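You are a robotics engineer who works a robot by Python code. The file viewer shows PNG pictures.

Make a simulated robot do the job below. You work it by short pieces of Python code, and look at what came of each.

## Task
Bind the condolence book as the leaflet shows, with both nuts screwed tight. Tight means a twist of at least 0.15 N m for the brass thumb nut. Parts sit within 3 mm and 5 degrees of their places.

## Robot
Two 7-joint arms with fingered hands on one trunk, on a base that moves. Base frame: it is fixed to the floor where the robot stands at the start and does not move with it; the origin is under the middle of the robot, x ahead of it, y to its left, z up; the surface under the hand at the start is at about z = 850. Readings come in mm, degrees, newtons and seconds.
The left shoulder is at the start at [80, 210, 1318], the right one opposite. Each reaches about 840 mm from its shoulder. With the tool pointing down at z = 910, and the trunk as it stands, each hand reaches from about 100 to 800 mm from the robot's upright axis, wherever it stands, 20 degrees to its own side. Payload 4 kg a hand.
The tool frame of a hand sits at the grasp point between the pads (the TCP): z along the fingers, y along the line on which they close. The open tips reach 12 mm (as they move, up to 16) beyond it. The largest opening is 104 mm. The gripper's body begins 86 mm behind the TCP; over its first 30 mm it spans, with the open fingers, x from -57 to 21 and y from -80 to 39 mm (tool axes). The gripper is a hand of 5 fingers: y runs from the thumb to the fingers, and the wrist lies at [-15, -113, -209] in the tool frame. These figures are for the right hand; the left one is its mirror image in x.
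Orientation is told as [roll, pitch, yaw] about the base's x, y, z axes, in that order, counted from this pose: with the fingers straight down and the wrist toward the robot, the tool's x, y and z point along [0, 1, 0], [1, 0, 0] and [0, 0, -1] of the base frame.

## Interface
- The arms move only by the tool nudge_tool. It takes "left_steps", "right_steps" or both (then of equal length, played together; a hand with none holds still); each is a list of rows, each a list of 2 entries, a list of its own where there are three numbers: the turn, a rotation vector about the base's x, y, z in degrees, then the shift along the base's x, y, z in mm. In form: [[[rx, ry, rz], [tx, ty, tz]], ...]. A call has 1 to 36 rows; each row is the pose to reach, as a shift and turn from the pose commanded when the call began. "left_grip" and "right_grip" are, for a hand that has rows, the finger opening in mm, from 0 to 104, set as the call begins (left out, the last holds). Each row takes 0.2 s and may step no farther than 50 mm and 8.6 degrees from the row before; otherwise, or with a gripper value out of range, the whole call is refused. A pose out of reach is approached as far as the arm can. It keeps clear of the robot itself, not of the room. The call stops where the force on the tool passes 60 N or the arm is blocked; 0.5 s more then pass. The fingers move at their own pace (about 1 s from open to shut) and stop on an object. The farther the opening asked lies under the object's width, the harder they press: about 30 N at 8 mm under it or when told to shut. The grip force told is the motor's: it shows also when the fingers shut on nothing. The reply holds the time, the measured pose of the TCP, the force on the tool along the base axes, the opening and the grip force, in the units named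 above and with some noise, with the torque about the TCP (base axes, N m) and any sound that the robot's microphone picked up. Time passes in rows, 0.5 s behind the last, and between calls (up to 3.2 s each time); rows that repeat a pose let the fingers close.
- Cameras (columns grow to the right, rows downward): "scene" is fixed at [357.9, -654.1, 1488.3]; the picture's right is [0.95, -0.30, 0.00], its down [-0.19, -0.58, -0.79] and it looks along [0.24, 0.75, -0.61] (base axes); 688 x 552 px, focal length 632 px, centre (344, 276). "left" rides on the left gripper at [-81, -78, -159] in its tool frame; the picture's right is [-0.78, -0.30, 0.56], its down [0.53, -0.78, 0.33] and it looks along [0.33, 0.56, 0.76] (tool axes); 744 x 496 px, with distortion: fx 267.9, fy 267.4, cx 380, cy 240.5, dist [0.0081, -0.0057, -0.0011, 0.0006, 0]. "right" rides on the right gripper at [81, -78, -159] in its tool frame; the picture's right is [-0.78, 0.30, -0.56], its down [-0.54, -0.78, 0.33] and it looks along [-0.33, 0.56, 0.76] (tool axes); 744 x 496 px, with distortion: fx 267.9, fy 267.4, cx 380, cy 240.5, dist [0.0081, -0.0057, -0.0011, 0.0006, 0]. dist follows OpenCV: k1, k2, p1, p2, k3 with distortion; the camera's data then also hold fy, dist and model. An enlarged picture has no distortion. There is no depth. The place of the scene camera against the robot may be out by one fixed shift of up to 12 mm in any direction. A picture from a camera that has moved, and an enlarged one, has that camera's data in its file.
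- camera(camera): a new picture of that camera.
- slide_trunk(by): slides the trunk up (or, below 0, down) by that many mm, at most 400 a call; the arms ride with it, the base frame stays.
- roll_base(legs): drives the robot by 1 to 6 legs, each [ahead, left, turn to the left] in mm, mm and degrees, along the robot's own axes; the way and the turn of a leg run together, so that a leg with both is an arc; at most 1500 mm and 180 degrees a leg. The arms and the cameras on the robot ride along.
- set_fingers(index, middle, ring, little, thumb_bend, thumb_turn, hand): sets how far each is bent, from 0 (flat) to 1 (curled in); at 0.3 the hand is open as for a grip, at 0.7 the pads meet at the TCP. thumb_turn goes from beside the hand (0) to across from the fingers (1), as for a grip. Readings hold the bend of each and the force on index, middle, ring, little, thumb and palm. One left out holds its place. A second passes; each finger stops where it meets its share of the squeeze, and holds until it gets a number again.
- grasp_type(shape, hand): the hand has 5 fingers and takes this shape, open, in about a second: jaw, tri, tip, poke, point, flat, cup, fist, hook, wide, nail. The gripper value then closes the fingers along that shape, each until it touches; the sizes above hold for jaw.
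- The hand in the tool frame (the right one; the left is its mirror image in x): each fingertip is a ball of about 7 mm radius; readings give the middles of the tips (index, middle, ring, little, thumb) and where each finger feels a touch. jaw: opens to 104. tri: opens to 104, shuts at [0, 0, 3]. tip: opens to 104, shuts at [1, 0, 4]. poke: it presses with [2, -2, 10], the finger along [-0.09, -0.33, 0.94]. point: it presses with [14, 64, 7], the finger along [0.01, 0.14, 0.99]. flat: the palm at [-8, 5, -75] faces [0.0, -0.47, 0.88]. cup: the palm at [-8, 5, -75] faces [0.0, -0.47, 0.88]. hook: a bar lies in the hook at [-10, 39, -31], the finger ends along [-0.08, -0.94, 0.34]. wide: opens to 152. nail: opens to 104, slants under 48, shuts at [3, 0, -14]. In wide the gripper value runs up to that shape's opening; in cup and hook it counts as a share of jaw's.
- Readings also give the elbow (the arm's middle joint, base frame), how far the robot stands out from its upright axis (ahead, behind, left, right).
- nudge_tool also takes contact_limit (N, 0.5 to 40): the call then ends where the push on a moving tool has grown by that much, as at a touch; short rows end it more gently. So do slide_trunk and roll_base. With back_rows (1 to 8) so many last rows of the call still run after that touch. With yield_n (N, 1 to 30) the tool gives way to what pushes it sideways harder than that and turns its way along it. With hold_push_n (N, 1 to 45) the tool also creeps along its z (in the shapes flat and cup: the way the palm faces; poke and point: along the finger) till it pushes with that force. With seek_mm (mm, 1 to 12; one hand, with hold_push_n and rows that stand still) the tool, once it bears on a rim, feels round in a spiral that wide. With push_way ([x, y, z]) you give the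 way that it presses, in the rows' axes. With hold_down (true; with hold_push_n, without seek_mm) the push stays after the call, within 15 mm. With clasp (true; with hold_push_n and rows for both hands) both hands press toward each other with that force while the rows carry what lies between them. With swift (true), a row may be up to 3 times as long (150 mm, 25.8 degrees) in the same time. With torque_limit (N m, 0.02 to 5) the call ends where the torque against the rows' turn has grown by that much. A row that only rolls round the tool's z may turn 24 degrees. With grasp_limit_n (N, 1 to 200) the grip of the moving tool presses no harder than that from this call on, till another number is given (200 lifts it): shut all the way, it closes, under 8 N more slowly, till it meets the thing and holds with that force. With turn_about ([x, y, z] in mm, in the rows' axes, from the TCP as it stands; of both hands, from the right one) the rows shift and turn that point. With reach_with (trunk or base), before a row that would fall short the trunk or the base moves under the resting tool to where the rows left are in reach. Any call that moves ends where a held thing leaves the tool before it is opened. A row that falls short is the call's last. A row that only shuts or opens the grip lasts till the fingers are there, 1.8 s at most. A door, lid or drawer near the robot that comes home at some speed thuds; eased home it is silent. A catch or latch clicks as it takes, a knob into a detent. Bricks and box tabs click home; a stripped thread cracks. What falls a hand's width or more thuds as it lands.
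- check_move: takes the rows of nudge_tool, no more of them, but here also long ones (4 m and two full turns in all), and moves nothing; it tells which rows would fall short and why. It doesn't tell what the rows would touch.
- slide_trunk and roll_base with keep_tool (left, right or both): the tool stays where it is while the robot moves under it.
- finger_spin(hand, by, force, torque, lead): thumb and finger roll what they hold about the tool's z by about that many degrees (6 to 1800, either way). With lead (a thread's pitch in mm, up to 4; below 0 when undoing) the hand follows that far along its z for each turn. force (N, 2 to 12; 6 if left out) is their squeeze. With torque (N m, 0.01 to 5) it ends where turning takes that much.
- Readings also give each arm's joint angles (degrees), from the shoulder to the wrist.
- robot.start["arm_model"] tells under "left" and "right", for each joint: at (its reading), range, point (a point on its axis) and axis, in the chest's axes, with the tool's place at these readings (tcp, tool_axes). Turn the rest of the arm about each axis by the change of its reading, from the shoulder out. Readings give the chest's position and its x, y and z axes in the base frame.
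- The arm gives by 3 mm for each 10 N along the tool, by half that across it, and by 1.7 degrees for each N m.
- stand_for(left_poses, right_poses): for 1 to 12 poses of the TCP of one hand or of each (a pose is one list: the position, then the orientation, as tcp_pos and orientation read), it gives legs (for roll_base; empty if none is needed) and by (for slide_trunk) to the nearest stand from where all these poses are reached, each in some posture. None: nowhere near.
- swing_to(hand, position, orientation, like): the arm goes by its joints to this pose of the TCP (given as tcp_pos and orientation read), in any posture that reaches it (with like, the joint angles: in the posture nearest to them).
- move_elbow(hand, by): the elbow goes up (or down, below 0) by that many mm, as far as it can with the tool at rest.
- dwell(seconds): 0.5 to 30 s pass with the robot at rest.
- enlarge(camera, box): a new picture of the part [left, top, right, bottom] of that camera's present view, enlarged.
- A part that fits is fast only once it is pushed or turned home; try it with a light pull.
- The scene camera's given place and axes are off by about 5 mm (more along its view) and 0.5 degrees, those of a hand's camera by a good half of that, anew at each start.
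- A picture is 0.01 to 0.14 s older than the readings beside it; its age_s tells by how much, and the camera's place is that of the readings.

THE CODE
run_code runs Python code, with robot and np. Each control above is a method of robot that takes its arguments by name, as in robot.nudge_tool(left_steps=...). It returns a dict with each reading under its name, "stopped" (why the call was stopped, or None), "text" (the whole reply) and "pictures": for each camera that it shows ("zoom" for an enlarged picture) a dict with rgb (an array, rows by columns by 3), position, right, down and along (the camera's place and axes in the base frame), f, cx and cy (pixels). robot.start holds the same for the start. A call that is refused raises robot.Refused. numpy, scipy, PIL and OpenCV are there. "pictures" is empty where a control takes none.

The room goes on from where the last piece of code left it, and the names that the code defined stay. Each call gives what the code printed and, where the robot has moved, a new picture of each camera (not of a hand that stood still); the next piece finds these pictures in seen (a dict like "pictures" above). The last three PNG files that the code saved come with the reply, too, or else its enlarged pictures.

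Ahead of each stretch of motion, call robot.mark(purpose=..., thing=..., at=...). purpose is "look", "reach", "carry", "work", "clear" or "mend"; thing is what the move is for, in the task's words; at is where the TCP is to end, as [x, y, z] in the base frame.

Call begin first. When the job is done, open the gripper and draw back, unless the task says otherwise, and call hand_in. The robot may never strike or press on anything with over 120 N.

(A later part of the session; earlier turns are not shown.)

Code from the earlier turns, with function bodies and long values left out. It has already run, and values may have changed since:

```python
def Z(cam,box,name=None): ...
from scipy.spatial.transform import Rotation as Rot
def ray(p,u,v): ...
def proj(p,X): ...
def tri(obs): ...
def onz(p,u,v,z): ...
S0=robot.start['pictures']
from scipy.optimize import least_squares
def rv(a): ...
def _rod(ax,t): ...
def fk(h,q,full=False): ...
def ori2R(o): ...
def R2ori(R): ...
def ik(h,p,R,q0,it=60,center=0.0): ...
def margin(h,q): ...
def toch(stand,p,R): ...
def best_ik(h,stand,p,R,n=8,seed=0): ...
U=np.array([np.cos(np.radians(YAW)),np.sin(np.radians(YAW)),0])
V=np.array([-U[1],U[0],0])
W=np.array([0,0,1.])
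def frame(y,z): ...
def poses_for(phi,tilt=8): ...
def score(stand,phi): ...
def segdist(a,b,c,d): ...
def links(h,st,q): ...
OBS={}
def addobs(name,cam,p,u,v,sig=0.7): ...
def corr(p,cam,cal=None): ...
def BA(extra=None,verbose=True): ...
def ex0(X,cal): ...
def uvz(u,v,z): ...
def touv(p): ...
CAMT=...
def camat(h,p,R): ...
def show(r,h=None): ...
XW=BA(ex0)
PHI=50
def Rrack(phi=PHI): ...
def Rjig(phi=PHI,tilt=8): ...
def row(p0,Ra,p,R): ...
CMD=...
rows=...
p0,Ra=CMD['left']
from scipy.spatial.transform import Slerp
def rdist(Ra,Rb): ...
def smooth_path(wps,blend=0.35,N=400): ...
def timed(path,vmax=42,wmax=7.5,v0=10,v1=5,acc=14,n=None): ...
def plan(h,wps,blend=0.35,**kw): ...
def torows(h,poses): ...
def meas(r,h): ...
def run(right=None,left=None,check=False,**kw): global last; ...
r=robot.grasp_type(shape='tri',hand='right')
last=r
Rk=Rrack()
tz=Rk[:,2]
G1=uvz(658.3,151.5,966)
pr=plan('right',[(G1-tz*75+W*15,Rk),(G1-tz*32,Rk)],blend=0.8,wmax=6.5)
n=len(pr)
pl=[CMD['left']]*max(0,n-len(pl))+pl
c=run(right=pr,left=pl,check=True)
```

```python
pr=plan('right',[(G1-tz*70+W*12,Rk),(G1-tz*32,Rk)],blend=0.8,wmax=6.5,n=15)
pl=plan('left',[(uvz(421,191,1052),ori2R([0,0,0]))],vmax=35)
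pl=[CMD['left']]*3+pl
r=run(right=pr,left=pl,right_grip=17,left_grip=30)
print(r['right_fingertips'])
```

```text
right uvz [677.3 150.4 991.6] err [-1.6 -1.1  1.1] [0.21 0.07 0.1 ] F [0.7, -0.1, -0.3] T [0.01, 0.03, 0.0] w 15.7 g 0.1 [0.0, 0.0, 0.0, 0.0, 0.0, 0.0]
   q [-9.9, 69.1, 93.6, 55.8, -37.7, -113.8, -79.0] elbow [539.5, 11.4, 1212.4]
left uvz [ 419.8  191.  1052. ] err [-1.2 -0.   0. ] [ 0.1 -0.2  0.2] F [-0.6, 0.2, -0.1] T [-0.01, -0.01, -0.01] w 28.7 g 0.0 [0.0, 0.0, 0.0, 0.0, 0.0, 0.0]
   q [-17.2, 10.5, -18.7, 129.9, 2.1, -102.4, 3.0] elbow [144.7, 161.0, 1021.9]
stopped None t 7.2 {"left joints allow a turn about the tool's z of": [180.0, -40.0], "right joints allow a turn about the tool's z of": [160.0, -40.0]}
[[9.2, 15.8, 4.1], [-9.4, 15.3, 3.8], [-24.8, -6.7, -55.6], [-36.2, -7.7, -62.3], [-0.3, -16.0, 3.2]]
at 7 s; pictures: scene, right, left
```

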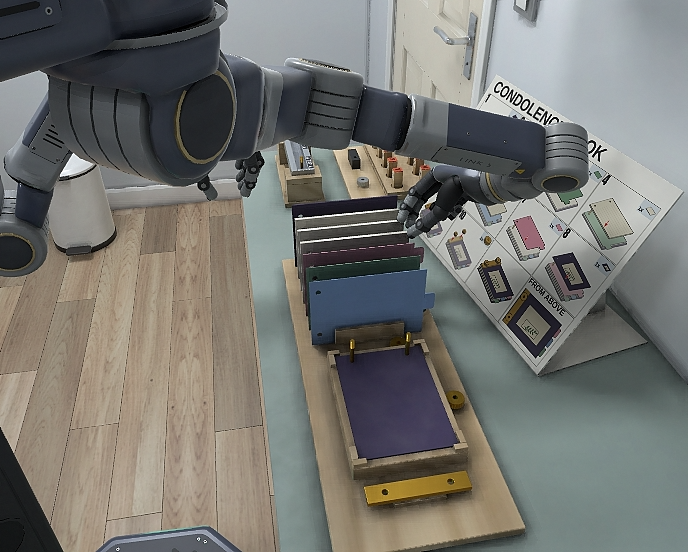

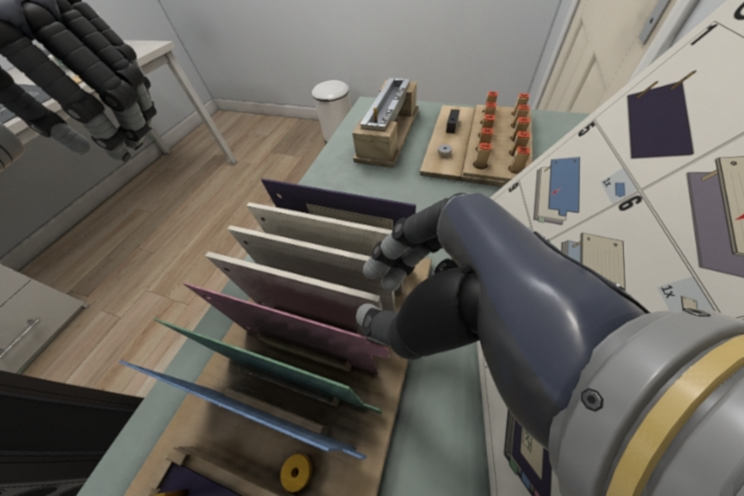

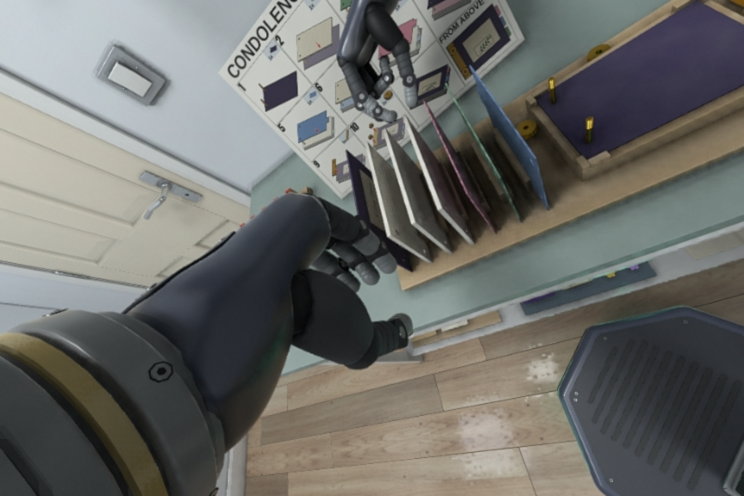

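```python
zl3=Z('left',[335,40,475,180],'a.png')
zr3=Z('right',[300,200,470,380],'b.png')
zs3=Z('scene',[365,160,480,275],'c.png')
p,R=meas(last,'right');tips=p+np.array(last['right_fingertips'])@R.T
for nm,z,c in (('L',zl3,'left'),('R',zr3,'right'),('S',zs3,'scene')):
    print(nm,'tips',proj(corr(z,c),tips[[0,1,4]]).round(1).tolist())
    print({k:proj(corr(z,c),XW[k])[0].round(1).tolist() for k in XW if k.endswith('TR')})
```

```text
L tips [[313.1, 269.9], [322.9, 267.6], [389.4, 212.7]]
{'blueTR': [605.4, 93.6], 'greenTR': [518.4, 156.9], 'pinkTR': [437.7, 216.1], 'w1TR': [367.7, 266.4], 'w2TR': [298.1, 317.9], 'w3TR': [233.9, 364.7], 'covTR': [163.2, 392.7]}
R tips [[333.0, 187.2], [385.7, 222.0], [324.5, 311.5]]
{'blueTR': [213.0, 687.6], 'greenTR': [269.4, 518.3], 'pinkTR': [317.3, 381.3], 'w1TR': [353.1, 274.8], 'w2TR': [386.3, 178.6], 'w3TR': [412.9, 97.2], 'covTR': [454.5, 18.8]}
S tips [[243.4, 268.3], [286.4, 296.6], [293.9, 336.3]]
{'blueTR': [365.2, 525.0], 'greenTR': [333.8, 459.4], 'pinkTR': [305.4, 398.2], 'w1TR': [279.8, 343.2], 'w2TR': [253.6, 288.4], 'w3TR': [228.5, 236.1], 'covTR': [222.9, 171.2]}
at 7 s; pictures: a.png, b.png, c.png
```

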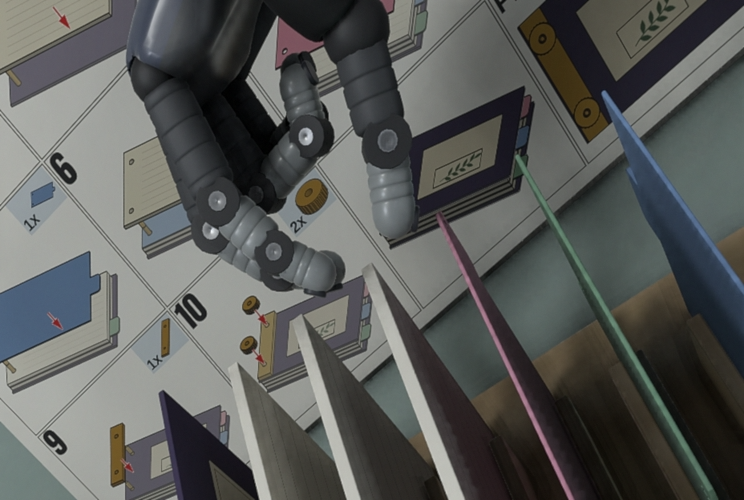

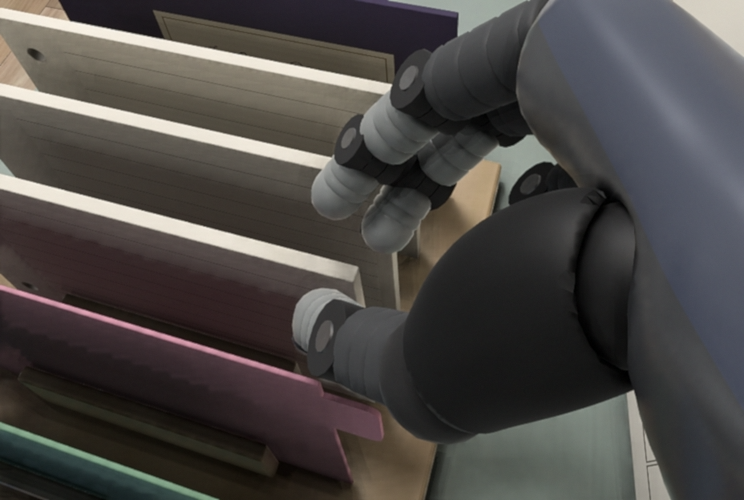

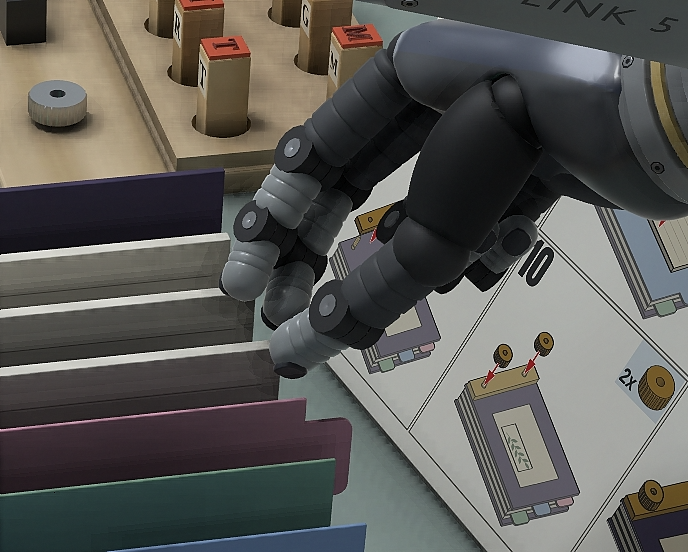

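```python
def camtcp(p,h):
    c,B=CAMT[h];u_,s_,vt=np.linalg.svd(B);B=u_@vt
    Bw=np.stack([p['right'],p['down'],p['along']],1);R=Bw@B
    u_,s_,vt=np.linalg.svd(R);R=u_@vt
    return np.array(p['position'])-R@c,R
LOG=[]
for pic,rd,h in [(S0['right'],robot.start,'right'),(S0['left'],robot.start,'left'),(seen['right'],last,'right'),(seen['left'],last,'left')]:
    p,R=meas(rd,h);print(h,R.T@(pic['position']-p),(R.T@np.stack([pic['right'],pic['down'],pic['along']],1)).T.round(4).tolist())
print(touv(camtcp(seen['right'],'right')[0]),touv(CMD['right'][0]))
for k,u,v in [('w1TR',371,265),('w2TR',300,316),('w3TR',236,364),('covTR',164,391),('pinkTR',440,213),('greenTR',517,154),('blueTR',605,92)]: addobs(k,'left',zl3,u,v,1.5)
for k,u,v in [('w1TR',357,270),('covTR',458,13),('pinkTR',321,382)]: addobs(k,'right',zr3,u,v,1.5)
for k,o in {'tI':[('left',zl3,315,271),('right',zr3,335,195),('scene',zs3,245,279)],'tM':[('right',zr3,387,228),('scene',zs3,286,305)],'tT':[('left',zl3,394,215),('scene',zs3,292,349)],
 'jI1':[('left',zl3,274,252),('right',zr3,349,139),('scene',zs3,248,222)],'jI2':[('left',zl3,217,201),('right',zr3,408,77),('scene',zs3,293,148)],'jT':[('left',zl3,387,141),('right',zr3,324,334),('scene',zs3,327,305)]}.items():
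    for c,p,u,v in o: addobs(k,c,p,u,v,2.0 if k[0]=='t' else 1.0)
p3,R3=camtcp(seen['right'],'right');R3=meas(last,'right')[1];p3=(p3*2+meas(last,'right')[0])/3
tips3=p3+np.array(last['right_fingertips'])@R3.T
def ex1(X,cal):
    r=ex0(X,cal)
    for k,i in (('tI',0),('tM',1),('tT',4)): r+=list((X[k]-tips3[i])/1.0)
    return r
XW=BA(ex1)
for k in ('tI','tM','tT','jI1','jI2','jT'): print(k,R3.T@(XW[k]-p3),[ (c[0],(proj(corr(p,c),XW[k])[0]-[u,v]).round(1).tolist()) for c,p,u,v,s in OBS[k]])
for k in XW:
    if k[0] not in 'tj':print(k,touv(XW[k]),[ (c[0],(proj(corr(p,c),XW[k])[0]-[u,v]).round(1).tolist()) for c,p,u,v,s in OBS[k]])
print(touv(p3))
```

```text
right [  79.22  -80.55 -157.66] [[-0.7772, 0.2948, -0.556], [-0.5343, -0.7758, 0.3354], [-0.3326, 0.5579, 0.7604]]
left [ -79.3   -79.56 -159.02] [[-0.7752, -0.2948, 0.5587], [0.5357, -0.7755, 0.3341], [0.3348, 0.5584, 0.7592]]
right [  80.2   -78.54 -159.25] [[-0.7765, 0.2971, -0.5558], [-0.5342, -0.778, 0.3306], [-0.3342, 0.5535, 0.7628]]
left [ -81.55  -78.23 -160.22] [[-0.7751, -0.297, 0.5576], [0.5362, -0.7759, 0.3322], [0.3339, 0.5566, 0.7607]]
[678.06 149.1  990.93] [678.87 151.5  990.51]
cost 55.30883345227022 n 308 {'scene': array([ -1.28,  -3.39, -12.06,   0.27,   0.26,  -0.03]), 'right': array([-0.87, -2.56, -0.96,  0.02,  0.06, -0.2 ]), 'left': array([-2.64,  0.22,  2.36,  0.13, -0.09, -0.06])}
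tI [ 8.53 16.31  4.56] [('l', [3.9, -0.6]), ('r', [-0.2, -0.5]), ('s', [-0.0, -1.2])]
tM [-9.51 15.72  3.98] [('r', [-1.0, 0.0]), ('s', [1.2, -0.2])]
tT [ -0.49 -15.57   4.26] [('l', [2.0, -0.2]), ('s', [0.7, -2.2])]
jI1 [16.29 25.18 -8.49] [('l', [1.0, 0.6]), ('r', [-0.1, 0.0]), ('s', [0.4, -1.1])]
jI2 [ 18.45  32.85 -33.49] [('l', [0.3, -0.0]), ('r', [0.6, 0.7]), ('s', [-1.4, -1.2])]
jT [  8.24 -25.86 -15.71] [('l', [1.7, -0.4]), ('r', [0.3, -0.8]), ('s', [-0.2, 0.2])]
p1top [559.78 -10.94 925.76] [('s', [-0.4, -0.1]), ('r', [-0.3, -0.4]), ('l', [-0.5, 0.1]), ('r', [2.1, 3.0])]
p2top [636.33 -10.71 925.88] [('s', [-0.3, 0.6]), ('r', [-0.2, -0.4]), ('l', [-0.4, 0.6]), ('r', [1.4, 0.7])]
p1bot [560.2  -10.97 886.53] [('s', [0.5, -0.1]), ('r', [0.0, -1.1]), ('l', [0.5, -0.1]), ('r', [-2.1, 0.2])]
p2bot [636.74 -10.83 886.64] [('s', [0.4, 0.4]), ('r', [-0.7, -0.8]), ('l', [1.3, -0.7]), ('r', [-2.4, -0.8])]
nutA [634.87  25.93 874.08] [('s', [0.1, -0.1]), ('r', [-0.1, 0.2])]
nutB [682.81 -86.83 872.86] [('r', [-0.4, 0.1]), ('l', [0.5, -0.1]), ('r', [0.3, -0.6])]
blueTL [513.63  57.4  976.2 ] [('s', [0.6, 0.1]), ('r', [1.7, -0.7]), ('l', [-0.4, 0.2]), ('r', [-1.7, 0.3])]
blueTR [676.99  57.42 975.91] [('s', [-0.2, -0.6]), ('r', [-1.1, 0.5]), ('l', [-0.3, -0.4]), ('r', [1.9, 0.3]), ('l', [0.1, 0.4])]
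blueBL [514.11  55.1  862.23] [('s', [1.1, -0.4]), ('r', [-0.1, 1.4]), ('l', [-0.5, 0.1]), ('r', [-0.1, 0.2])]
blueH1 [525.71  56.93 956.83] [('s', [0.7, 0.1]), ('r', [-2.1, -1.5]), ('l', [1.8, 1.2]), ('r', [1.0, 0.2])]
blueH2 [525.59  56.09 880.48] [('s', [-0.6, -0.2]), ('l', [0.5, 0.6]), ('r', [0.8, -0.3])]
greenTL [513.61  89.52 976.35] [('s', [0.3, -0.1]), ('r', [0.2, 1.1]), ('l', [-0.6, -0.0]), ('r', [-0.2, -0.0])]
greenTR [676.84  89.8  976.28] [('s', [-0.2, -0.1]), ('r', [0.9, -0.3]), ('l', [-0.4, -0.3]), ('l', [0.8, 1.5])]
greenBL [513.94  87.61 863.73] [('r', [-0.5, 0.4]), ('l', [-0.1, -0.2]), ('r', [0.4, 0.1])]
pinkTL [513.63 121.56 976.24] [('s', [0.9, -0.1]), ('r', [-0.2, 0.3]), ('l', [0.8, -0.3]), ('r', [-0.4, -0.7])]
pinkTR [677.29 122.   975.82] [('s', [0.2, 0.4]), ('r', [1.2, 0.5]), ('l', [-1.6, -0.4]), ('r', [1.6, 1.5]), ('l', [-2.1, 1.4]), ('r', [-1.1, -1.0])]
pinkBL [513.91 119.76 864.19] [('r', [0.1, 0.4]), ('l', [-0.3, -0.5]), ('r', [-0.3, -0.1])]
w1TL [513.55 152.17 976.22] [('s', [0.5, -0.2]), ('r', [-0.1, 0.4]), ('l', [-0.8, 0.1]), ('r', [0.0, 0.5])]
w1TR [677.04 152.48 976.31] [('s', [0.2, 0.5]), ('l', [0.1, 0.1]), ('r', [0.2, -0.6]), ('r', [0.2, -1.0]), ('l', [-4.0, 0.5]), ('r', [-1.9, 3.0])]
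w2TL [513.14 184.47 976.08] [('s', [0.0, 0.1]), ('r', [-0.3, -0.2]), ('l', [0.5, -1.5]), ('r', [-0.3, -0.3])]
w2TR [676.89 184.58 976.17] [('s', [-0.6, 0.8]), ('r', [1.0, 0.1]), ('l', [-0.9, -0.9]), ('r', [0.0, 0.4]), ('l', [-1.9, 0.6])]
w3TL [513.17 216.79 976.36] [('s', [0.4, 0.4]), ('r', [-0.1, 1.0]), ('l', [0.3, -2.1]), ('r', [-0.7, -1.1])]
w3TR [676.57 216.46 976.31] [('s', [-0.8, 1.7]), ('r', [1.2, 0.5]), ('l', [-0.3, 0.1]), ('r', [-0.0, -0.3]), ('l', [-2.0, -0.2])]
covTL [512.31 249.42 981.62] [('s', [-0.7, -0.3]), ('r', [0.3, 0.5]), ('l', [0.3, -0.2]), ('r', [0.1, -0.6])]
covTR [682.77 249.19 981.67] [('s', [-0.1, 1.1]), ('r', [-0.0, -0.8]), ('l', [-1.4, -0.9]), ('r', [0.6, -0.3]), ('l', [-1.7, 0.4]), ('r', [-2.4, 4.7])]
boardNL [492.45 272.24 861.47] [('s', [-0.4, 0.4]), ('r', [-0.1, -0.6]), ('l', [-0.6, -0.2]), ('r', [0.1, 0.4])]
barH1 [ 560.24 -208.3   876.73] [('s', [-0.0, -0.1]), ('r', [0.2, 0.1])]
barH2 [ 636.68 -208.07  876.77] [('s', [0.3, -0.0]), ('r', [-0.5, 0.4])]
barC1 [ 538.78 -197.06  875.44] [('s', [-0.6, 0.2]), ('r', [0.4, -0.9])]
barC2 [ 658.6  -197.39  876.3 ] [('s', [-0.3, 0.2]), ('r', [0.3, -0.7])]
barC3 [ 658.59 -218.69  875.94] [('s', [-0.2, 0.1]), ('r', [0.2, -0.3])]
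[677.79 149.53 991.15]
at 7 s; pictures: none, as the robot has not moved
```

```python
CMD['right']=(uvz(677.5,150.0,990.8),CMD['right'][1])
G1=uvz(665.1,152.4,967.2)
pp=[(G1-tz*22+U*-1.5,Rk),(G1-tz*16,Rk),(G1-tz*11,Rk),(G1-tz*6,Rk),(G1-tz*2,Rk),(G1,Rk)]
Jt=uvz(646.4,-148.8,950)
c=run(right=[(G1,Rk),(G1+W*125,Rk),(uvz(655,-20,1080),Slerp([0,1],Rot.from_matrix([Rk,Rjig()]))(0.5).as_matrix()),(Jt+W*30,Rjig()),(Jt,Rjig()),(Jt-W*25,Rjig())],check=True)
r=run(right=pp,right_grip=12,contact_limit=8)
print(r['right_fingertips'])
zl4=Z('left',[360,70,460,170],'a.png')
zr4=Z('right',[310,210,450,360],'b.png')
```

```text
6 rows every row is in reach
right fingertips at the last pose, as now bent (base frame): [[625.0, -227.0, 908.0], [612.0, -239.0, 911.0], [641.0, -291.0, 940.0], [637.0, -302.0, 943.0], [620.0, -229.0, 942.0]]
right uvz [669.8 150.9 967.7] err [ 4.7 -1.5  0.5] [ 0.1  -0.01 -0.4 ] F [4.3, -3.5, 0.8] T [0.08, -0.01, -0.17] w 10.7 g 0.1 [0.0, 5.6, 0.0, 0.0, 0.0, 0.1]
   q [-11.0, 67.1, 96.1, 55.9, -37.7, -111.1, -80.6] elbow [532.7, 13.7, 1205.6]
stopped None t 9.0 {'right_touch': [None, [-3.7, 32.9, -5.9], None, None, None], "right joints allow a turn about the tool's z of": [160.0, -40.0]}
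[[8.4, 13.6, 4.0], [-8.8, 11.5, 2.8], [-23.6, -6.9, -55.2], [-37.2, -8.4, -61.8], [-0.2, -14.2, 3.3]]
at 9 s; pictures: scene, right, a.png, b.png
```

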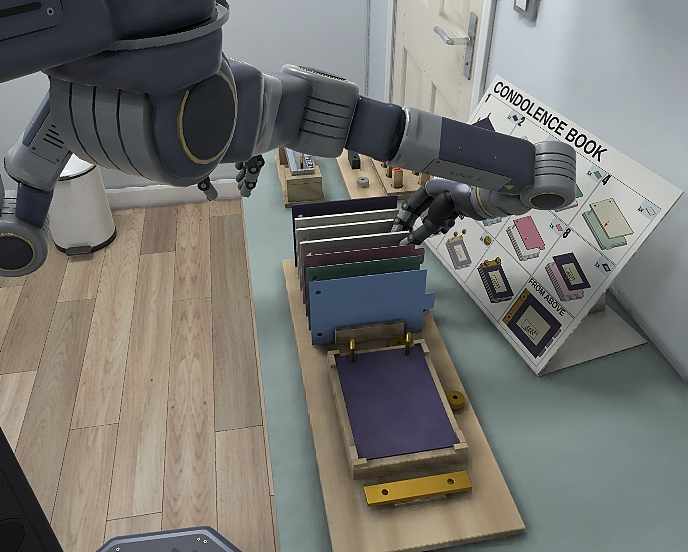

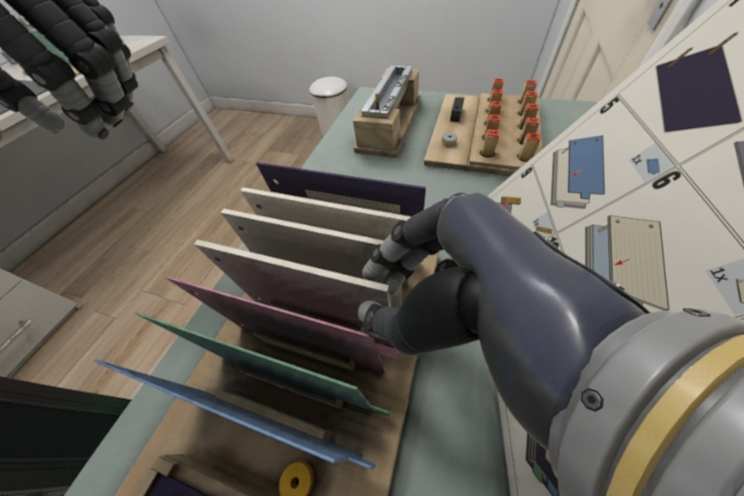

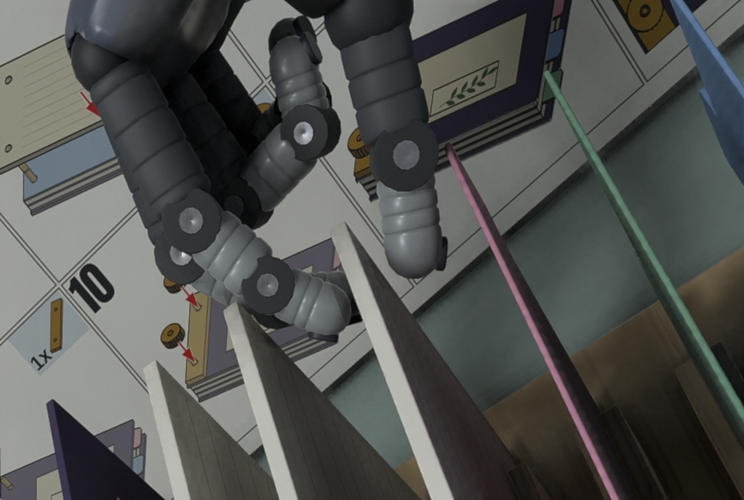

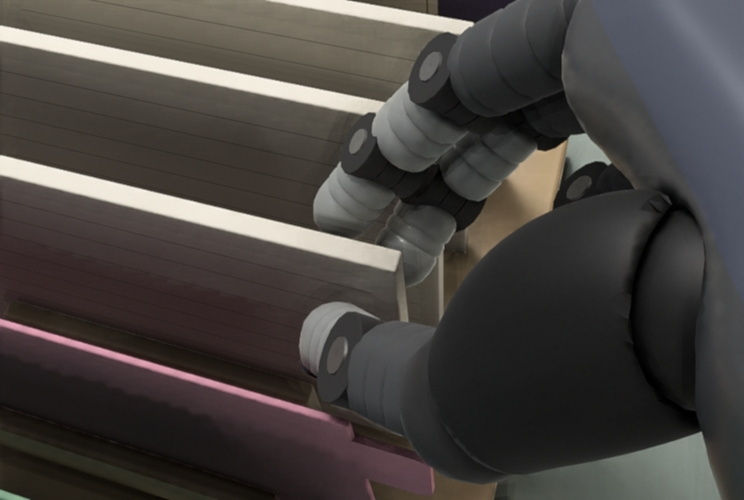

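```python
zs4=Z('scene',[365,170,480,285],'c.png')
p,R=meas(last,'right');tips=p+np.array(last['right_fingertips'])@R.T
print(touv(camtcp(seen['right'],'right')[0]),touv(tips[[0,1,4]]))
for nm,z,c in (('L',zl4,'left'),('R',zr4,'right'),('S',zs4,'scene')):
    print(nm,z['position'],'tips',proj(corr(z,c),tips[[0,1,4]]).round(1).tolist())
    print({k:proj(corr(z,c),XW[k])[0].round(1).tolist() for k in XW if k.endswith('TR')})
print(zl3['position'])
for k,o in {'jI1':[('left',zl4,268,285),('right',zr4,358,140)],'jI2':[('left',zl4,191,219),('right',zr4,430,66)],'jT':[('left',zl4,406,155),('right',zr4,337,353)],'w1TR':[('left',zl4,338,225),('right',zr4,399,259)]}.items():
    X,e=tri([(corr(p_,c),u,v) for c,p_,u,v in o]);print(k,touv(X),e)
zl5=Z('left',[385,95,445,150],'a.png')
```

```text
[669.16 149.3  965.11] [[660.91 164.57 970.06]
 [674.84 162.39 959.92]
 [667.75 136.73 965.02]]
L [ 362.7   50.5 1212.8] tips [[328.6, 306.9], [342.0, 294.3], [419.1, 241.5]]
{'blueTR': [672.5, -13.0], 'greenTR': [550.9, 74.9], 'pinkTR': [439.7, 156.9], 'w1TR': [341.0, 228.0], 'w2TR': [245.1, 299.2], 'w3TR': [155.7, 365.0], 'covTR': [55.9, 403.5]}
R [ 711.7  -24.4 1139.1] tips [[346.6, 201.1], [405.9, 245.4], [338.7, 332.7]]
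{'blueTR': [221.2, 818.0], 'greenTR': [295.2, 579.5], 'pinkTR': [356.5, 395.5], 'w1TR': [400.0, 252.1], 'w2TR': [438.5, 128.6], 'w3TR': [469.8, 25.2], 'covTR': [522.7, -76.0]}
S [ 357.9 -654.1 1488.3] tips [[218.8, 296.5], [261.5, 322.8], [261.3, 357.2]]
{'blueTR': [364.8, 477.6], 'greenTR': [333.8, 411.8], 'pinkTR': [306.3, 351.9], 'w1TR': [279.7, 295.9], 'w2TR': [253.4, 241.6], 'w3TR': [228.0, 189.7], 'covTR': [223.0, 123.8]}
[ 363.1   50.9 1211.8]
jI1 [662.74 172.82 985.13] [1.25, 1.25]
jI2 [ 676.95  180.75 1005.18] [1.4, 1.4]
jT [673.23 127.12 984.81] [1.33, 1.33]
w1TR [677.46 151.78 976.83] [1.03, 1.03]
at 9 s; pictures: c.png, a.png
```

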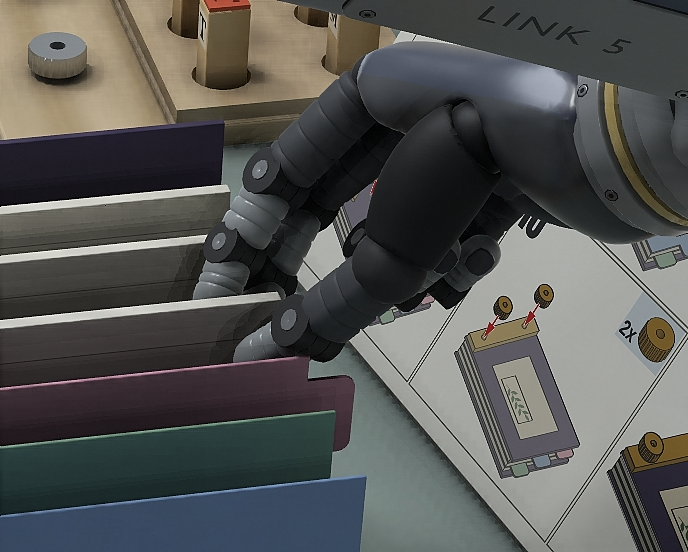

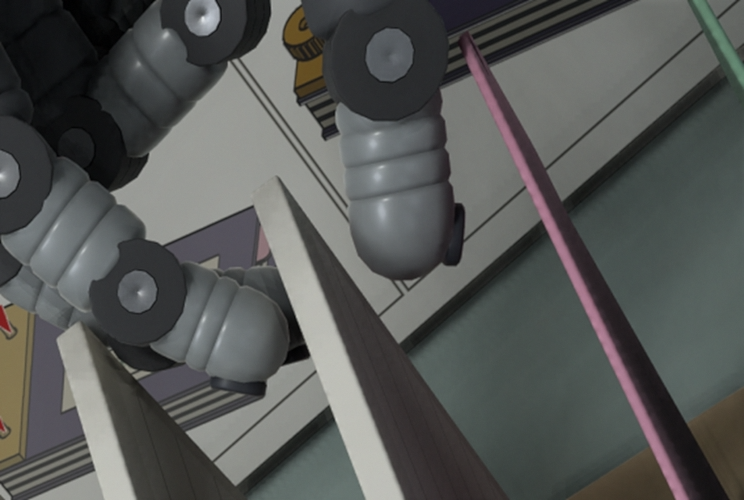

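```python
Ga=uvz(663.8,151.3,967.0)
r=run(right=[(uvz(665.1,151.5,967.2),Rk),(uvz(664.5,151.3,967.1),Rk),(Ga,Rk)],right_grip=8.5,contact_limit=8)
print(r['right_fingertips'],touv(camtcp(seen['right'],'right')[0]))
zl4=Z('left',[385,95,445,150],'a.png')
zr4=Z('right',[310,210,450,360],'b.png')
```

```text
right uvz [665.8 152.1 967.6] err [2.  0.8 0.6] [ 0.1  -0.01 -0.3 ] F [3.8, -3.7, 0.8] T [0.07, -0.02, -0.12] w 7.2 g 0.1 [0.1, 5.0, 0.0, 0.1, 0.0, 0.1]
   q [-11.5, 67.0, 96.2, 56.5, -37.6, -111.3, -80.8] elbow [531.5, 13.0, 1203.7]
stopped None t 10.1 {'right_touch': [None, [-5.2, 33.9, -7.8], None, None, None], "right joints allow a turn about the tool's z of": [160.0, -40.0]}
[[8.4, 10.8, 3.7], [-8.6, 9.5, 3.3], [-23.6, -6.9, -55.2], [-37.2, -8.4, -61.8], [0.3, -12.5, 2.7]] [669.16 149.3  965.11]
at 10 s; pictures: scene, right, a.png, b.png
```

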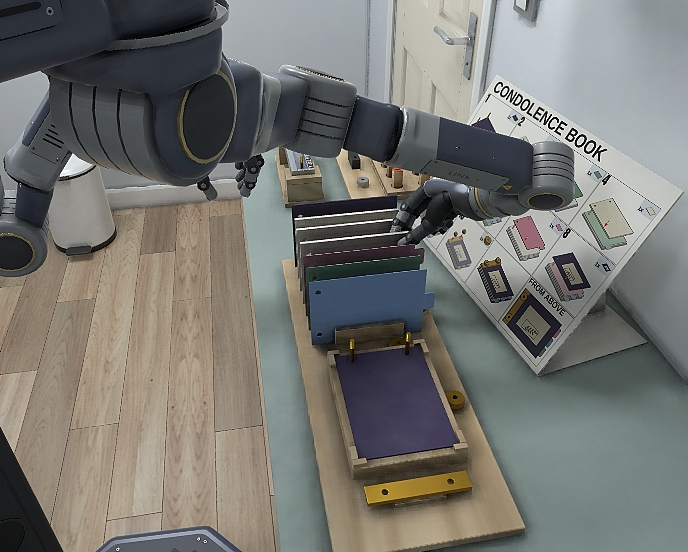

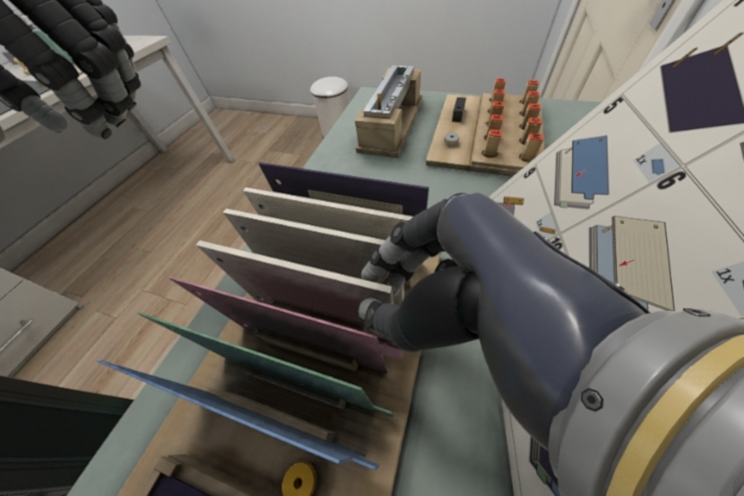

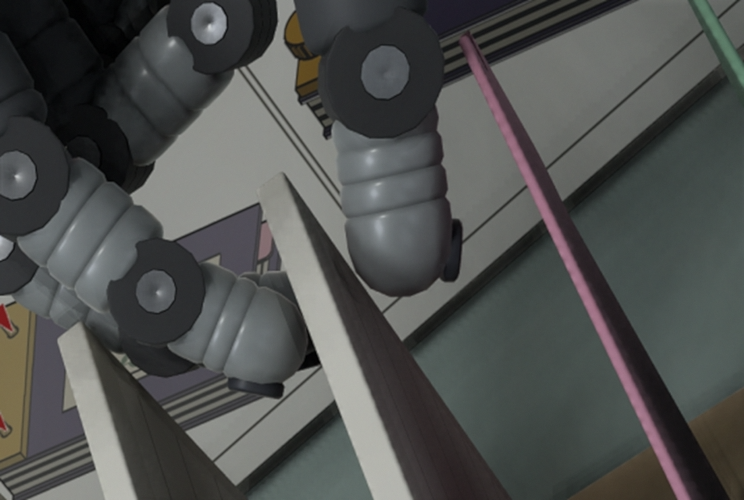

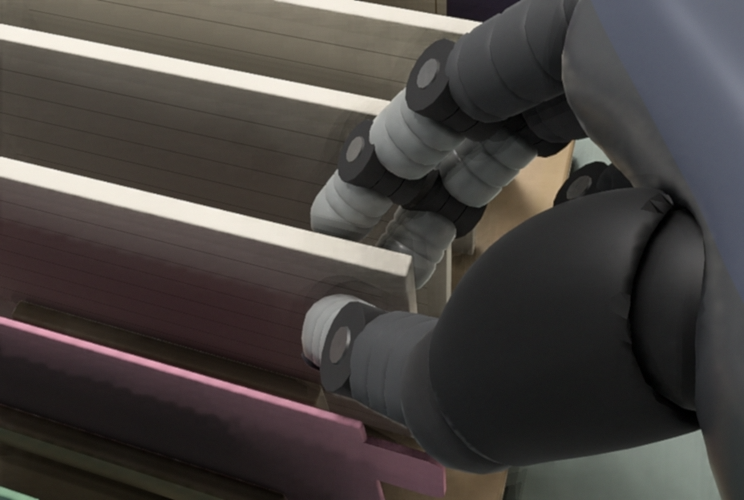

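```python
Gb=uvz(664.5,149.8,967.0)
r=run(right=[(Gb,Rk)]*3,right_grip=0)
print(r['right_fingertips'],touv(camtcp(r['pictures']['right'],'right')[0]))
zl4=Z('left',[385,95,445,150],'a.png')
zr4=Z('right',[310,210,450,360],'b.png')
```

```text
right uvz [665.6 151.2 967.9] err [1.1 1.4 0.9] [0.11 0.09 0.  ] F [0.5, -0.3, -0.2] T [0.04, 0.01, -0.04] w 0.0 g 29.9 [15.5, 14.4, 0.1, 0.0, 29.3, 0.1]
   q [-11.3, 66.9, 96.1, 56.3, -37.6, -111.6, -81.0] elbow [531.8, 14.9, 1203.3]
stopped None t 11.2 {'left_mean force': [-0.11, -0.05, 0.11], 'right_mean force': [0.48, -0.28, 0.45], 'right_touch': [[8.7, 2.5, 3.4], [-8.1, 3.0, 3.7], None, None, [0.1, -2.1, 3.2]], "right joints allow a turn about the tool's z of": [160.0, -40.0]}
Traceback (most recent call last):
  File "code27", line 4, in <module>
    print(r['right_fingertips'],touv(camtcp(r['pictures']['right'],'right')[0]))
                                            ~~~~~~~~~~~~~^^^^^^^^^
KeyError: 'right'
at 11 s; pictures: scene, right
```

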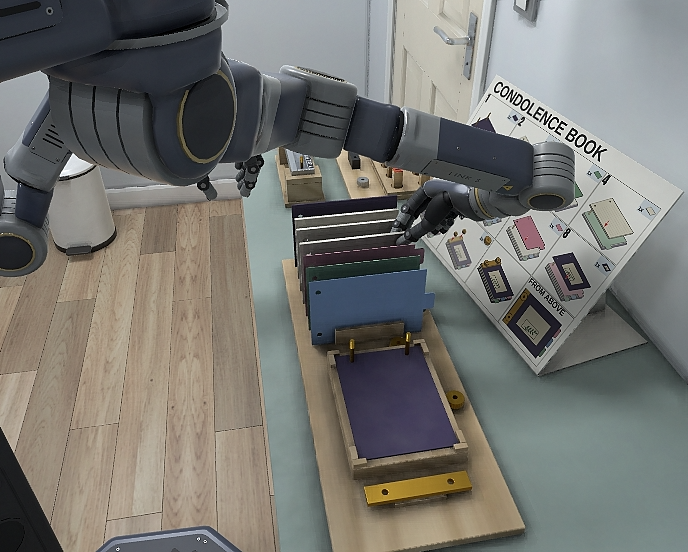

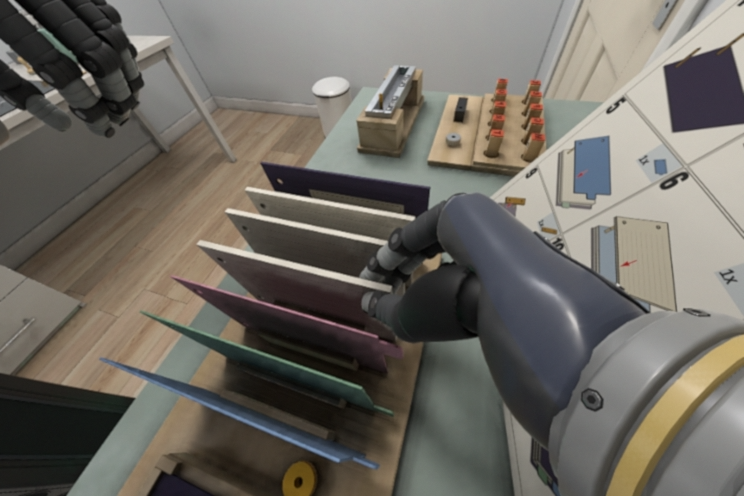

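```python
print(last['right_fingertips'],touv(camtcp(seen['right'],'right')[0]))
CMD['right']=(uvz(665.4,150.8,967.5),CMD['right'][1])
def sheet_pts(G,R,L=163.5,H=114,top=976.3,uend=677.0):
    pts_=[uvz(u,touv(G)[1],z) for u in np.linspace(uend-L,uend+13,12) for z in np.linspace(top-H,top,8)]
    return (np.array(pts_)-G)@R
RACK={'blue':57.4,'green':89.6,'pink':120,'w1':152.2,'w2':185.5,'w3':216.5,'cov':249}
def clearance(poses,sp,skip):
    out=[]
    for p,R in poses:
        X=touv(p+sp@R.T);m=1e9
        for k,v in RACK.items():
            if k in skip: continue
            d=np.stack([np.maximum(0,np.maximum(512-X[:,0],X[:,0]-690)),np.maximum(0,abs(X[:,1]-v)-3),np.maximum(0,X[:,2]-(982 if k=='cov' else 976.5))],1)
            m=min(m,np.linalg.norm(d,axis=1).min())
        out.append((round(m),round(X[:,2].min()),round(X[:,0].min())))
    return out
def stand_now(): 
    c=last['chest position'];return (c[0],c[1],last['robot x, y, heading'][2],c[2])
def simq(h,poses,center=0.1):
    q=np.array(last[h+'_joint angles']);st=stand_now();out=[]
    for p,R in poses:
        pc,Rc=toch(st,p,R);q,ep,er=ik(h,pc,Rc,q,it=12,center=center);out.append((q.round().astype(int).tolist(),round(ep),links(h,st,q)[1].round().tolist()))
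    return out
def sl(Ra,Rb,t): return Slerp([0,1],Rot.from_matrix([Ra,Rb]))(t).as_matrix()
G=CMD['right'][0];Rj=Rjig(tilt=6)
Jh=uvz(646.4,-149,965)
wps=[(G+W*60,Rk),(G+W*135-V*3,Rk),(uvz(660,10,1105),sl(Rk,Rj,0.45)),(uvz(650,-130,1040),sl(Rk,Rj,0.9)),(Jh+W*25,Rj),(Jh,Rj)]
pp=plan('right',wps,blend=0.8,v0=8,acc=10)
sp=sheet_pts(G,Rk)
for a,b,c in zip(pp,clearance(pp,sp,['w1']),simq('right',pp)): print(touv(a[0]).round(),b,c)
c=run(right=pp,check=True)
```

```text
[[8.8, 7.2, 4.0], [-7.8, 7.6, 4.5], [-25.4, -7.1, -60.5], [-35.7, -8.2, -65.9], [-0.6, -7.4, 2.2]] [665.47 150.18 966.62]
[665. 151. 980.] (28, 874, 514) ([-12, 69, 98, 57, -41, -112, -81], 0, [535.0, 18.0, 1215.0])
[ 665.  151. 1000.] (28, 895, 514) ([-12, 74, 101, 60, -46, -112, -83], 0, [538.0, 25.0, 1239.0])
[ 665.  150. 1030.] (27, 925, 513) ([-12, 81, 107, 63, -56, -112, -85], 0, [544.0, 31.0, 1278.0])
[ 665.  149. 1068.] (26, 963, 513) ([-12, 89, 111, 66, -65, -112, -85], 0, [547.0, 32.0, 1321.0])
[ 665.  137. 1101.] (20, 995, 509) ([-11, 96, 114, 69, -73, -112, -83], 0, [550.0, 26.0, 1357.0])
[ 664.  119. 1103.] (23, 997, 502) ([-9, 97, 115, 71, -77, -112, -79], 0, [556.0, 19.0, 1365.0])
[ 664.  102. 1103.] (23, 998, 497) ([-7, 98, 117, 72, -81, -111, -75], 0, [563.0, 12.0, 1370.0])
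[ 663.   84. 1104.] (24, 1000, 492) ([-5, 98, 118, 74, -84, -111, -71], 0, [569.0, 4.0, 1373.0])
[ 662.   67. 1104.] (37, 1004, 489) ([-3, 99, 118, 75, -87, -111, -67], 0, [576.0, -4.0, 1376.0])
[ 662.   49. 1104.] (52, 1008, 487) ([-1, 99, 119, 76, -90, -111, -63], 0, [583.0, -12.0, 1377.0])
[ 661.   31. 1105.] (66, 1014, 487) ([1, 99, 119, 76, -93, -111, -59], 0, [589.0, -21.0, 1378.0])
[ 660.   14. 1104.] (78, 1019, 487) ([3, 99, 119, 77, -96, -111, -55], 0, [596.0, -30.0, 1377.0])
[ 659.   -4. 1098.] (85, 1021, 489) ([5, 98, 119, 77, -98, -111, -51], 0, [604.0, -39.0, 1373.0])
[ 658.  -22. 1090.] (87, 1021, 491) ([8, 97, 120, 77, -100, -110, -48], 0, [612.0, -50.0, 1366.0])
[ 656.  -39. 1082.] (87, 1021, 495) ([10, 95, 120, 77, -102, -110, -44], 0, [619.0, -61.0, 1358.0])
[ 655.  -57. 1074.] (86, 1022, 500) ([13, 94, 120, 76, -103, -109, -40], 0, [626.0, -72.0, 1350.0])
[ 654.  -75. 1066.] (82, 1023, 505) ([15, 92, 120, 76, -104, -109, -35], 0, [632.0, -85.0, 1341.0])
[ 653.  -93. 1057.] (77, 1024, 512) ([18, 90, 119, 75, -106, -109, -31], 0, [638.0, -98.0, 1332.0])
[ 651. -111. 1049.] (73, 1025, 519) ([21, 89, 119, 74, -107, -109, -26], 0, [643.0, -111.0, 1323.0])
[ 650. -127. 1036.] (66, 1022, 527) ([24, 86, 119, 72, -108, -109, -21], 0, [647.0, -125.0, 1310.0])
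[ 648. -139. 1016.] (54, 1004, 534) ([26, 83, 119, 69, -107, -108, -16], 0, [649.0, -137.0, 1294.0])
[ 647. -146.  992.] (49, 977, 539) ([28, 79, 119, 66, -106, -106, -12], 0, [648.0, -148.0, 1274.0])
[ 646. -149.  974.] (52, 958, 541) ([29, 77, 119, 64, -104, -106, -9], 0, [647.0, -154.0, 1261.0])
[ 646. -149.  965.] (52, 949, 541) ([29, 75, 119, 62, -103, -105, -9], 0, [646.0, -155.0, 1253.0])
24 rows every row is in reach
right fingertips at the last pose, as now bent (base frame): [[625.0, -227.0, 957.0], [612.0, -238.0, 958.0], [643.0, -295.0, 978.0], [639.0, -307.0, 980.0], [619.0, -232.0, 972.0]]
at 11 s; pictures: scene
```

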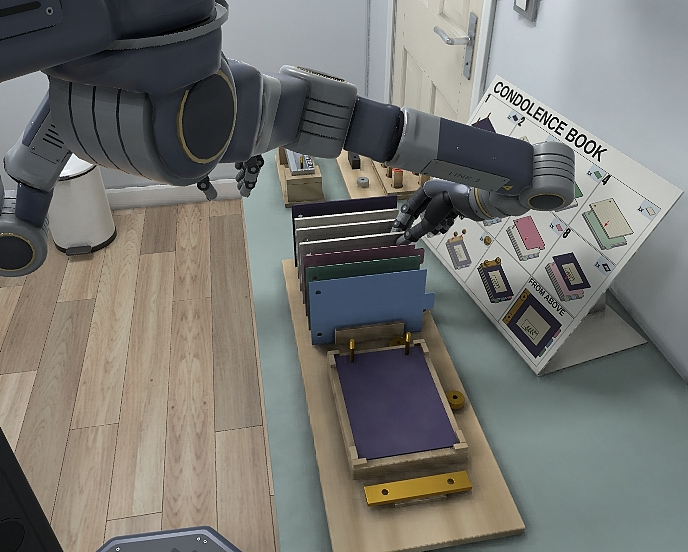

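```python
robot.mark(purpose='carry',thing='first block of pages',at=uvz(646.4,-149,935).tolist())
pp=plan('right',[(G+W*132,Rk)],v0=8,acc=10,v1=10)
r=run(right=pp)
print(r['right_fingertips'])
zl5=Z('left',[300,0,560,200],'a.png')
```

```text
right uvz [ 665.3  150.  1098.4] err [-0.1 -0.8 -1.1] [ 0.1  -0.01 -0.  ] F [-0.3, 1.1, -0.3] T [0.01, -0.1, -0.02] w 0.0 g 29.9 [14.2, 14.5, 0.1, 0.0, 28.8, 0.0]
   q [-13.6, 91.9, 107.4, 68.5, -65.1, -115.7, -83.9] elbow [540.1, 38.5, 1333.1]
stopped None t 12.9 {'right_touch': [[8.0, 2.5, 3.9], [-9.2, 2.9, 3.6], None, None, [-1.7, -2.2, 2.3]], "right joints allow a turn about the tool's z of": [150.0, -30.0]}
[[8.4, 7.1, 4.6], [-8.7, 7.1, 4.3], [-25.4, -5.5, -65.4], [-36.8, -6.0, -69.4], [-0.8, -7.6, 3.1]]
at 13 s; pictures: scene, right, a.png
```

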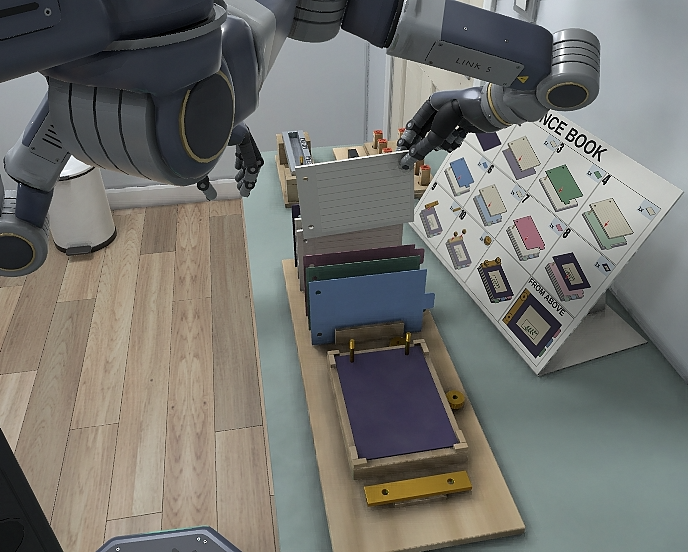

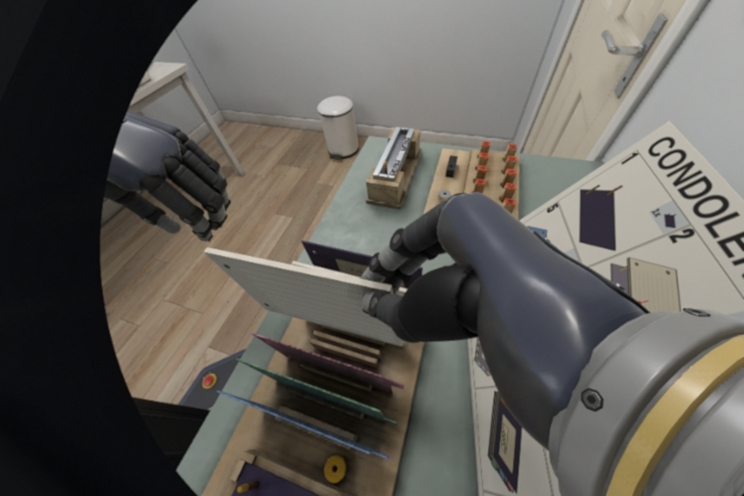

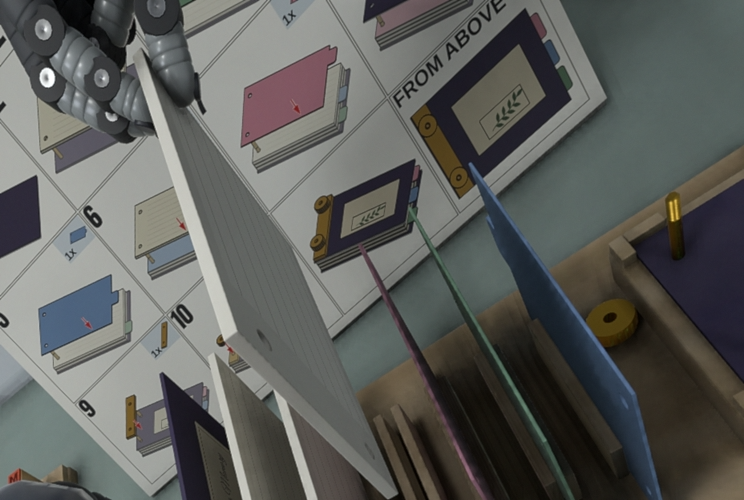

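```python
zs5=Z('scene',[280,130,440,258],'a.png')
zr5=Z('right',[190,230,420,360],'b.png')
```

```text
at 13 s; pictures: a.png, b.png
```

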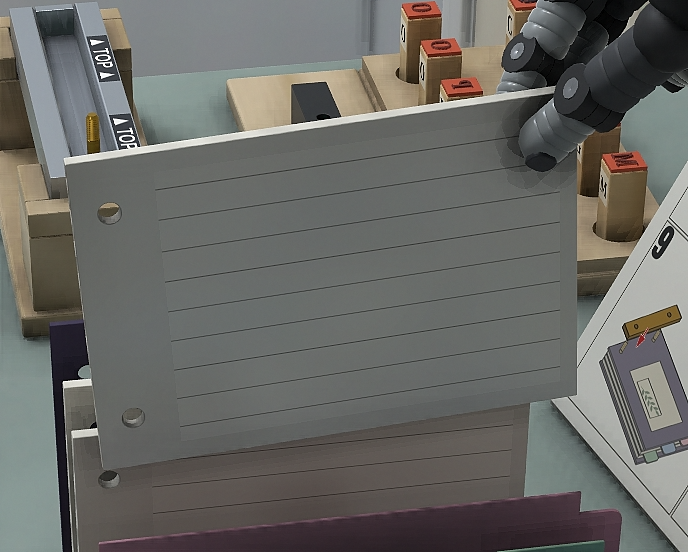

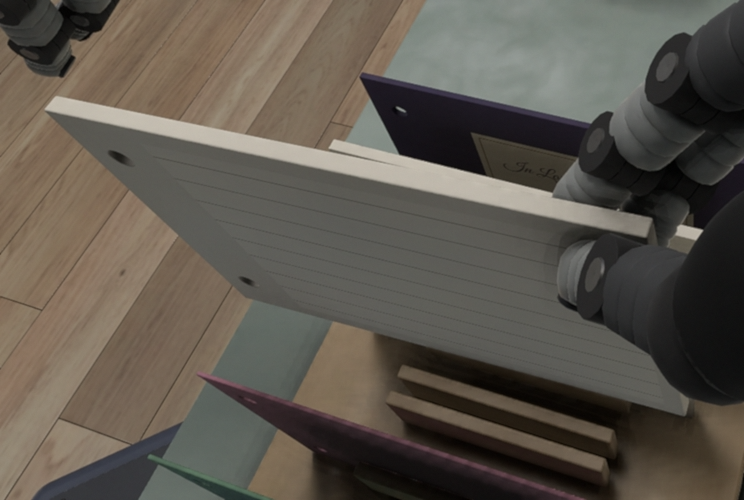

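```python
SH=dict(H1=(0,38.25,0),H2=(0,-38.25,0),TL=(-12.1,57,0),BL=(-12.1,-57,0),TR=(151.4,57,0),BR=(151.4,-57,0))
def fitpose(obs,p0,Rs0,model=SH,verbose=True):
    cs_=[(corr(p,c) if c else p,np.array(model[k],float),np.array([u,v])) for c,p,k,u,v in obs]
    def res(x):
        R=rv(x[3:])@Rs0;return np.concatenate([(proj(p,x[:3]+R@m)[0]-uv) for p,m,uv in cs_])
    s=least_squares(res,np.r_[p0,0,0,0],loss='soft_l1',x_scale=[1,1,1,.01,.01,.01])
    if verbose: print('resid',[(o[0][0] if o[0] else '-')+o[2]+str(e.round(1).tolist()) for o,e in zip(obs,s.fun.reshape(-1,2))])
    return s.x[:3],rv(s.x[3:])@Rs0
Rs_rack=np.stack([U,W,-V],1);Rs_jig=np.stack([-V,U,W],1);B_=np.stack([U,V,W],1)
obs=[('scene',zs5,'H1',109,213),('scene',zs5,'H2',133.5,418),('scene',zs5,'TL',65,165),('scene',zs5,'BL',105,470),('scene',zs5,'BR',577,395),
('right',zr5,'H1',120,158),('right',zr5,'H2',247,282),('right',zr5,'TL',45,110),('right',zr5,'BL',247,297),('right',zr5,'BR',686,416),
('left',zl5,'H1',264,340),('left',zl5,'TL',238,333),('left',zl5,'TR',143,49)]
ps,Rs=fitpose(obs,uvz(525,148,1050),Rs_rack)
print(touv(ps),np.degrees(Rot.from_matrix(Rs@Rs_rack.T).as_rotvec())@B_)
pt,Rt=CMD['right'];print('in tool',Rt.T@(ps-pt))
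```

```text
resid ['sH1[2.1, 7.2]', 'sH2[2.4, 6.3]', 'sTL[1.2, 7.6]', 'sBL[1.0, 7.0]', 'sBR[1.1, 4.7]', 'rH1[0.0, -2.5]', 'rH2[-0.0, -2.9]', 'rTL[-1.8, -2.3]', 'rBL[-4.0, -2.3]', 'rBR[-7.8, -3.0]', 'lH1[-0.2, 1.1]', 'lTL[-0.2, -0.7]', 'lTR[-0.8, -1.2]']
[ 527.2   146.33 1041.1 ] [-1.08 -4.12  0.48]
in tool [ 68.33  -4.47 133.57]
at 13 s; pictures: none, as the robot has not moved
```

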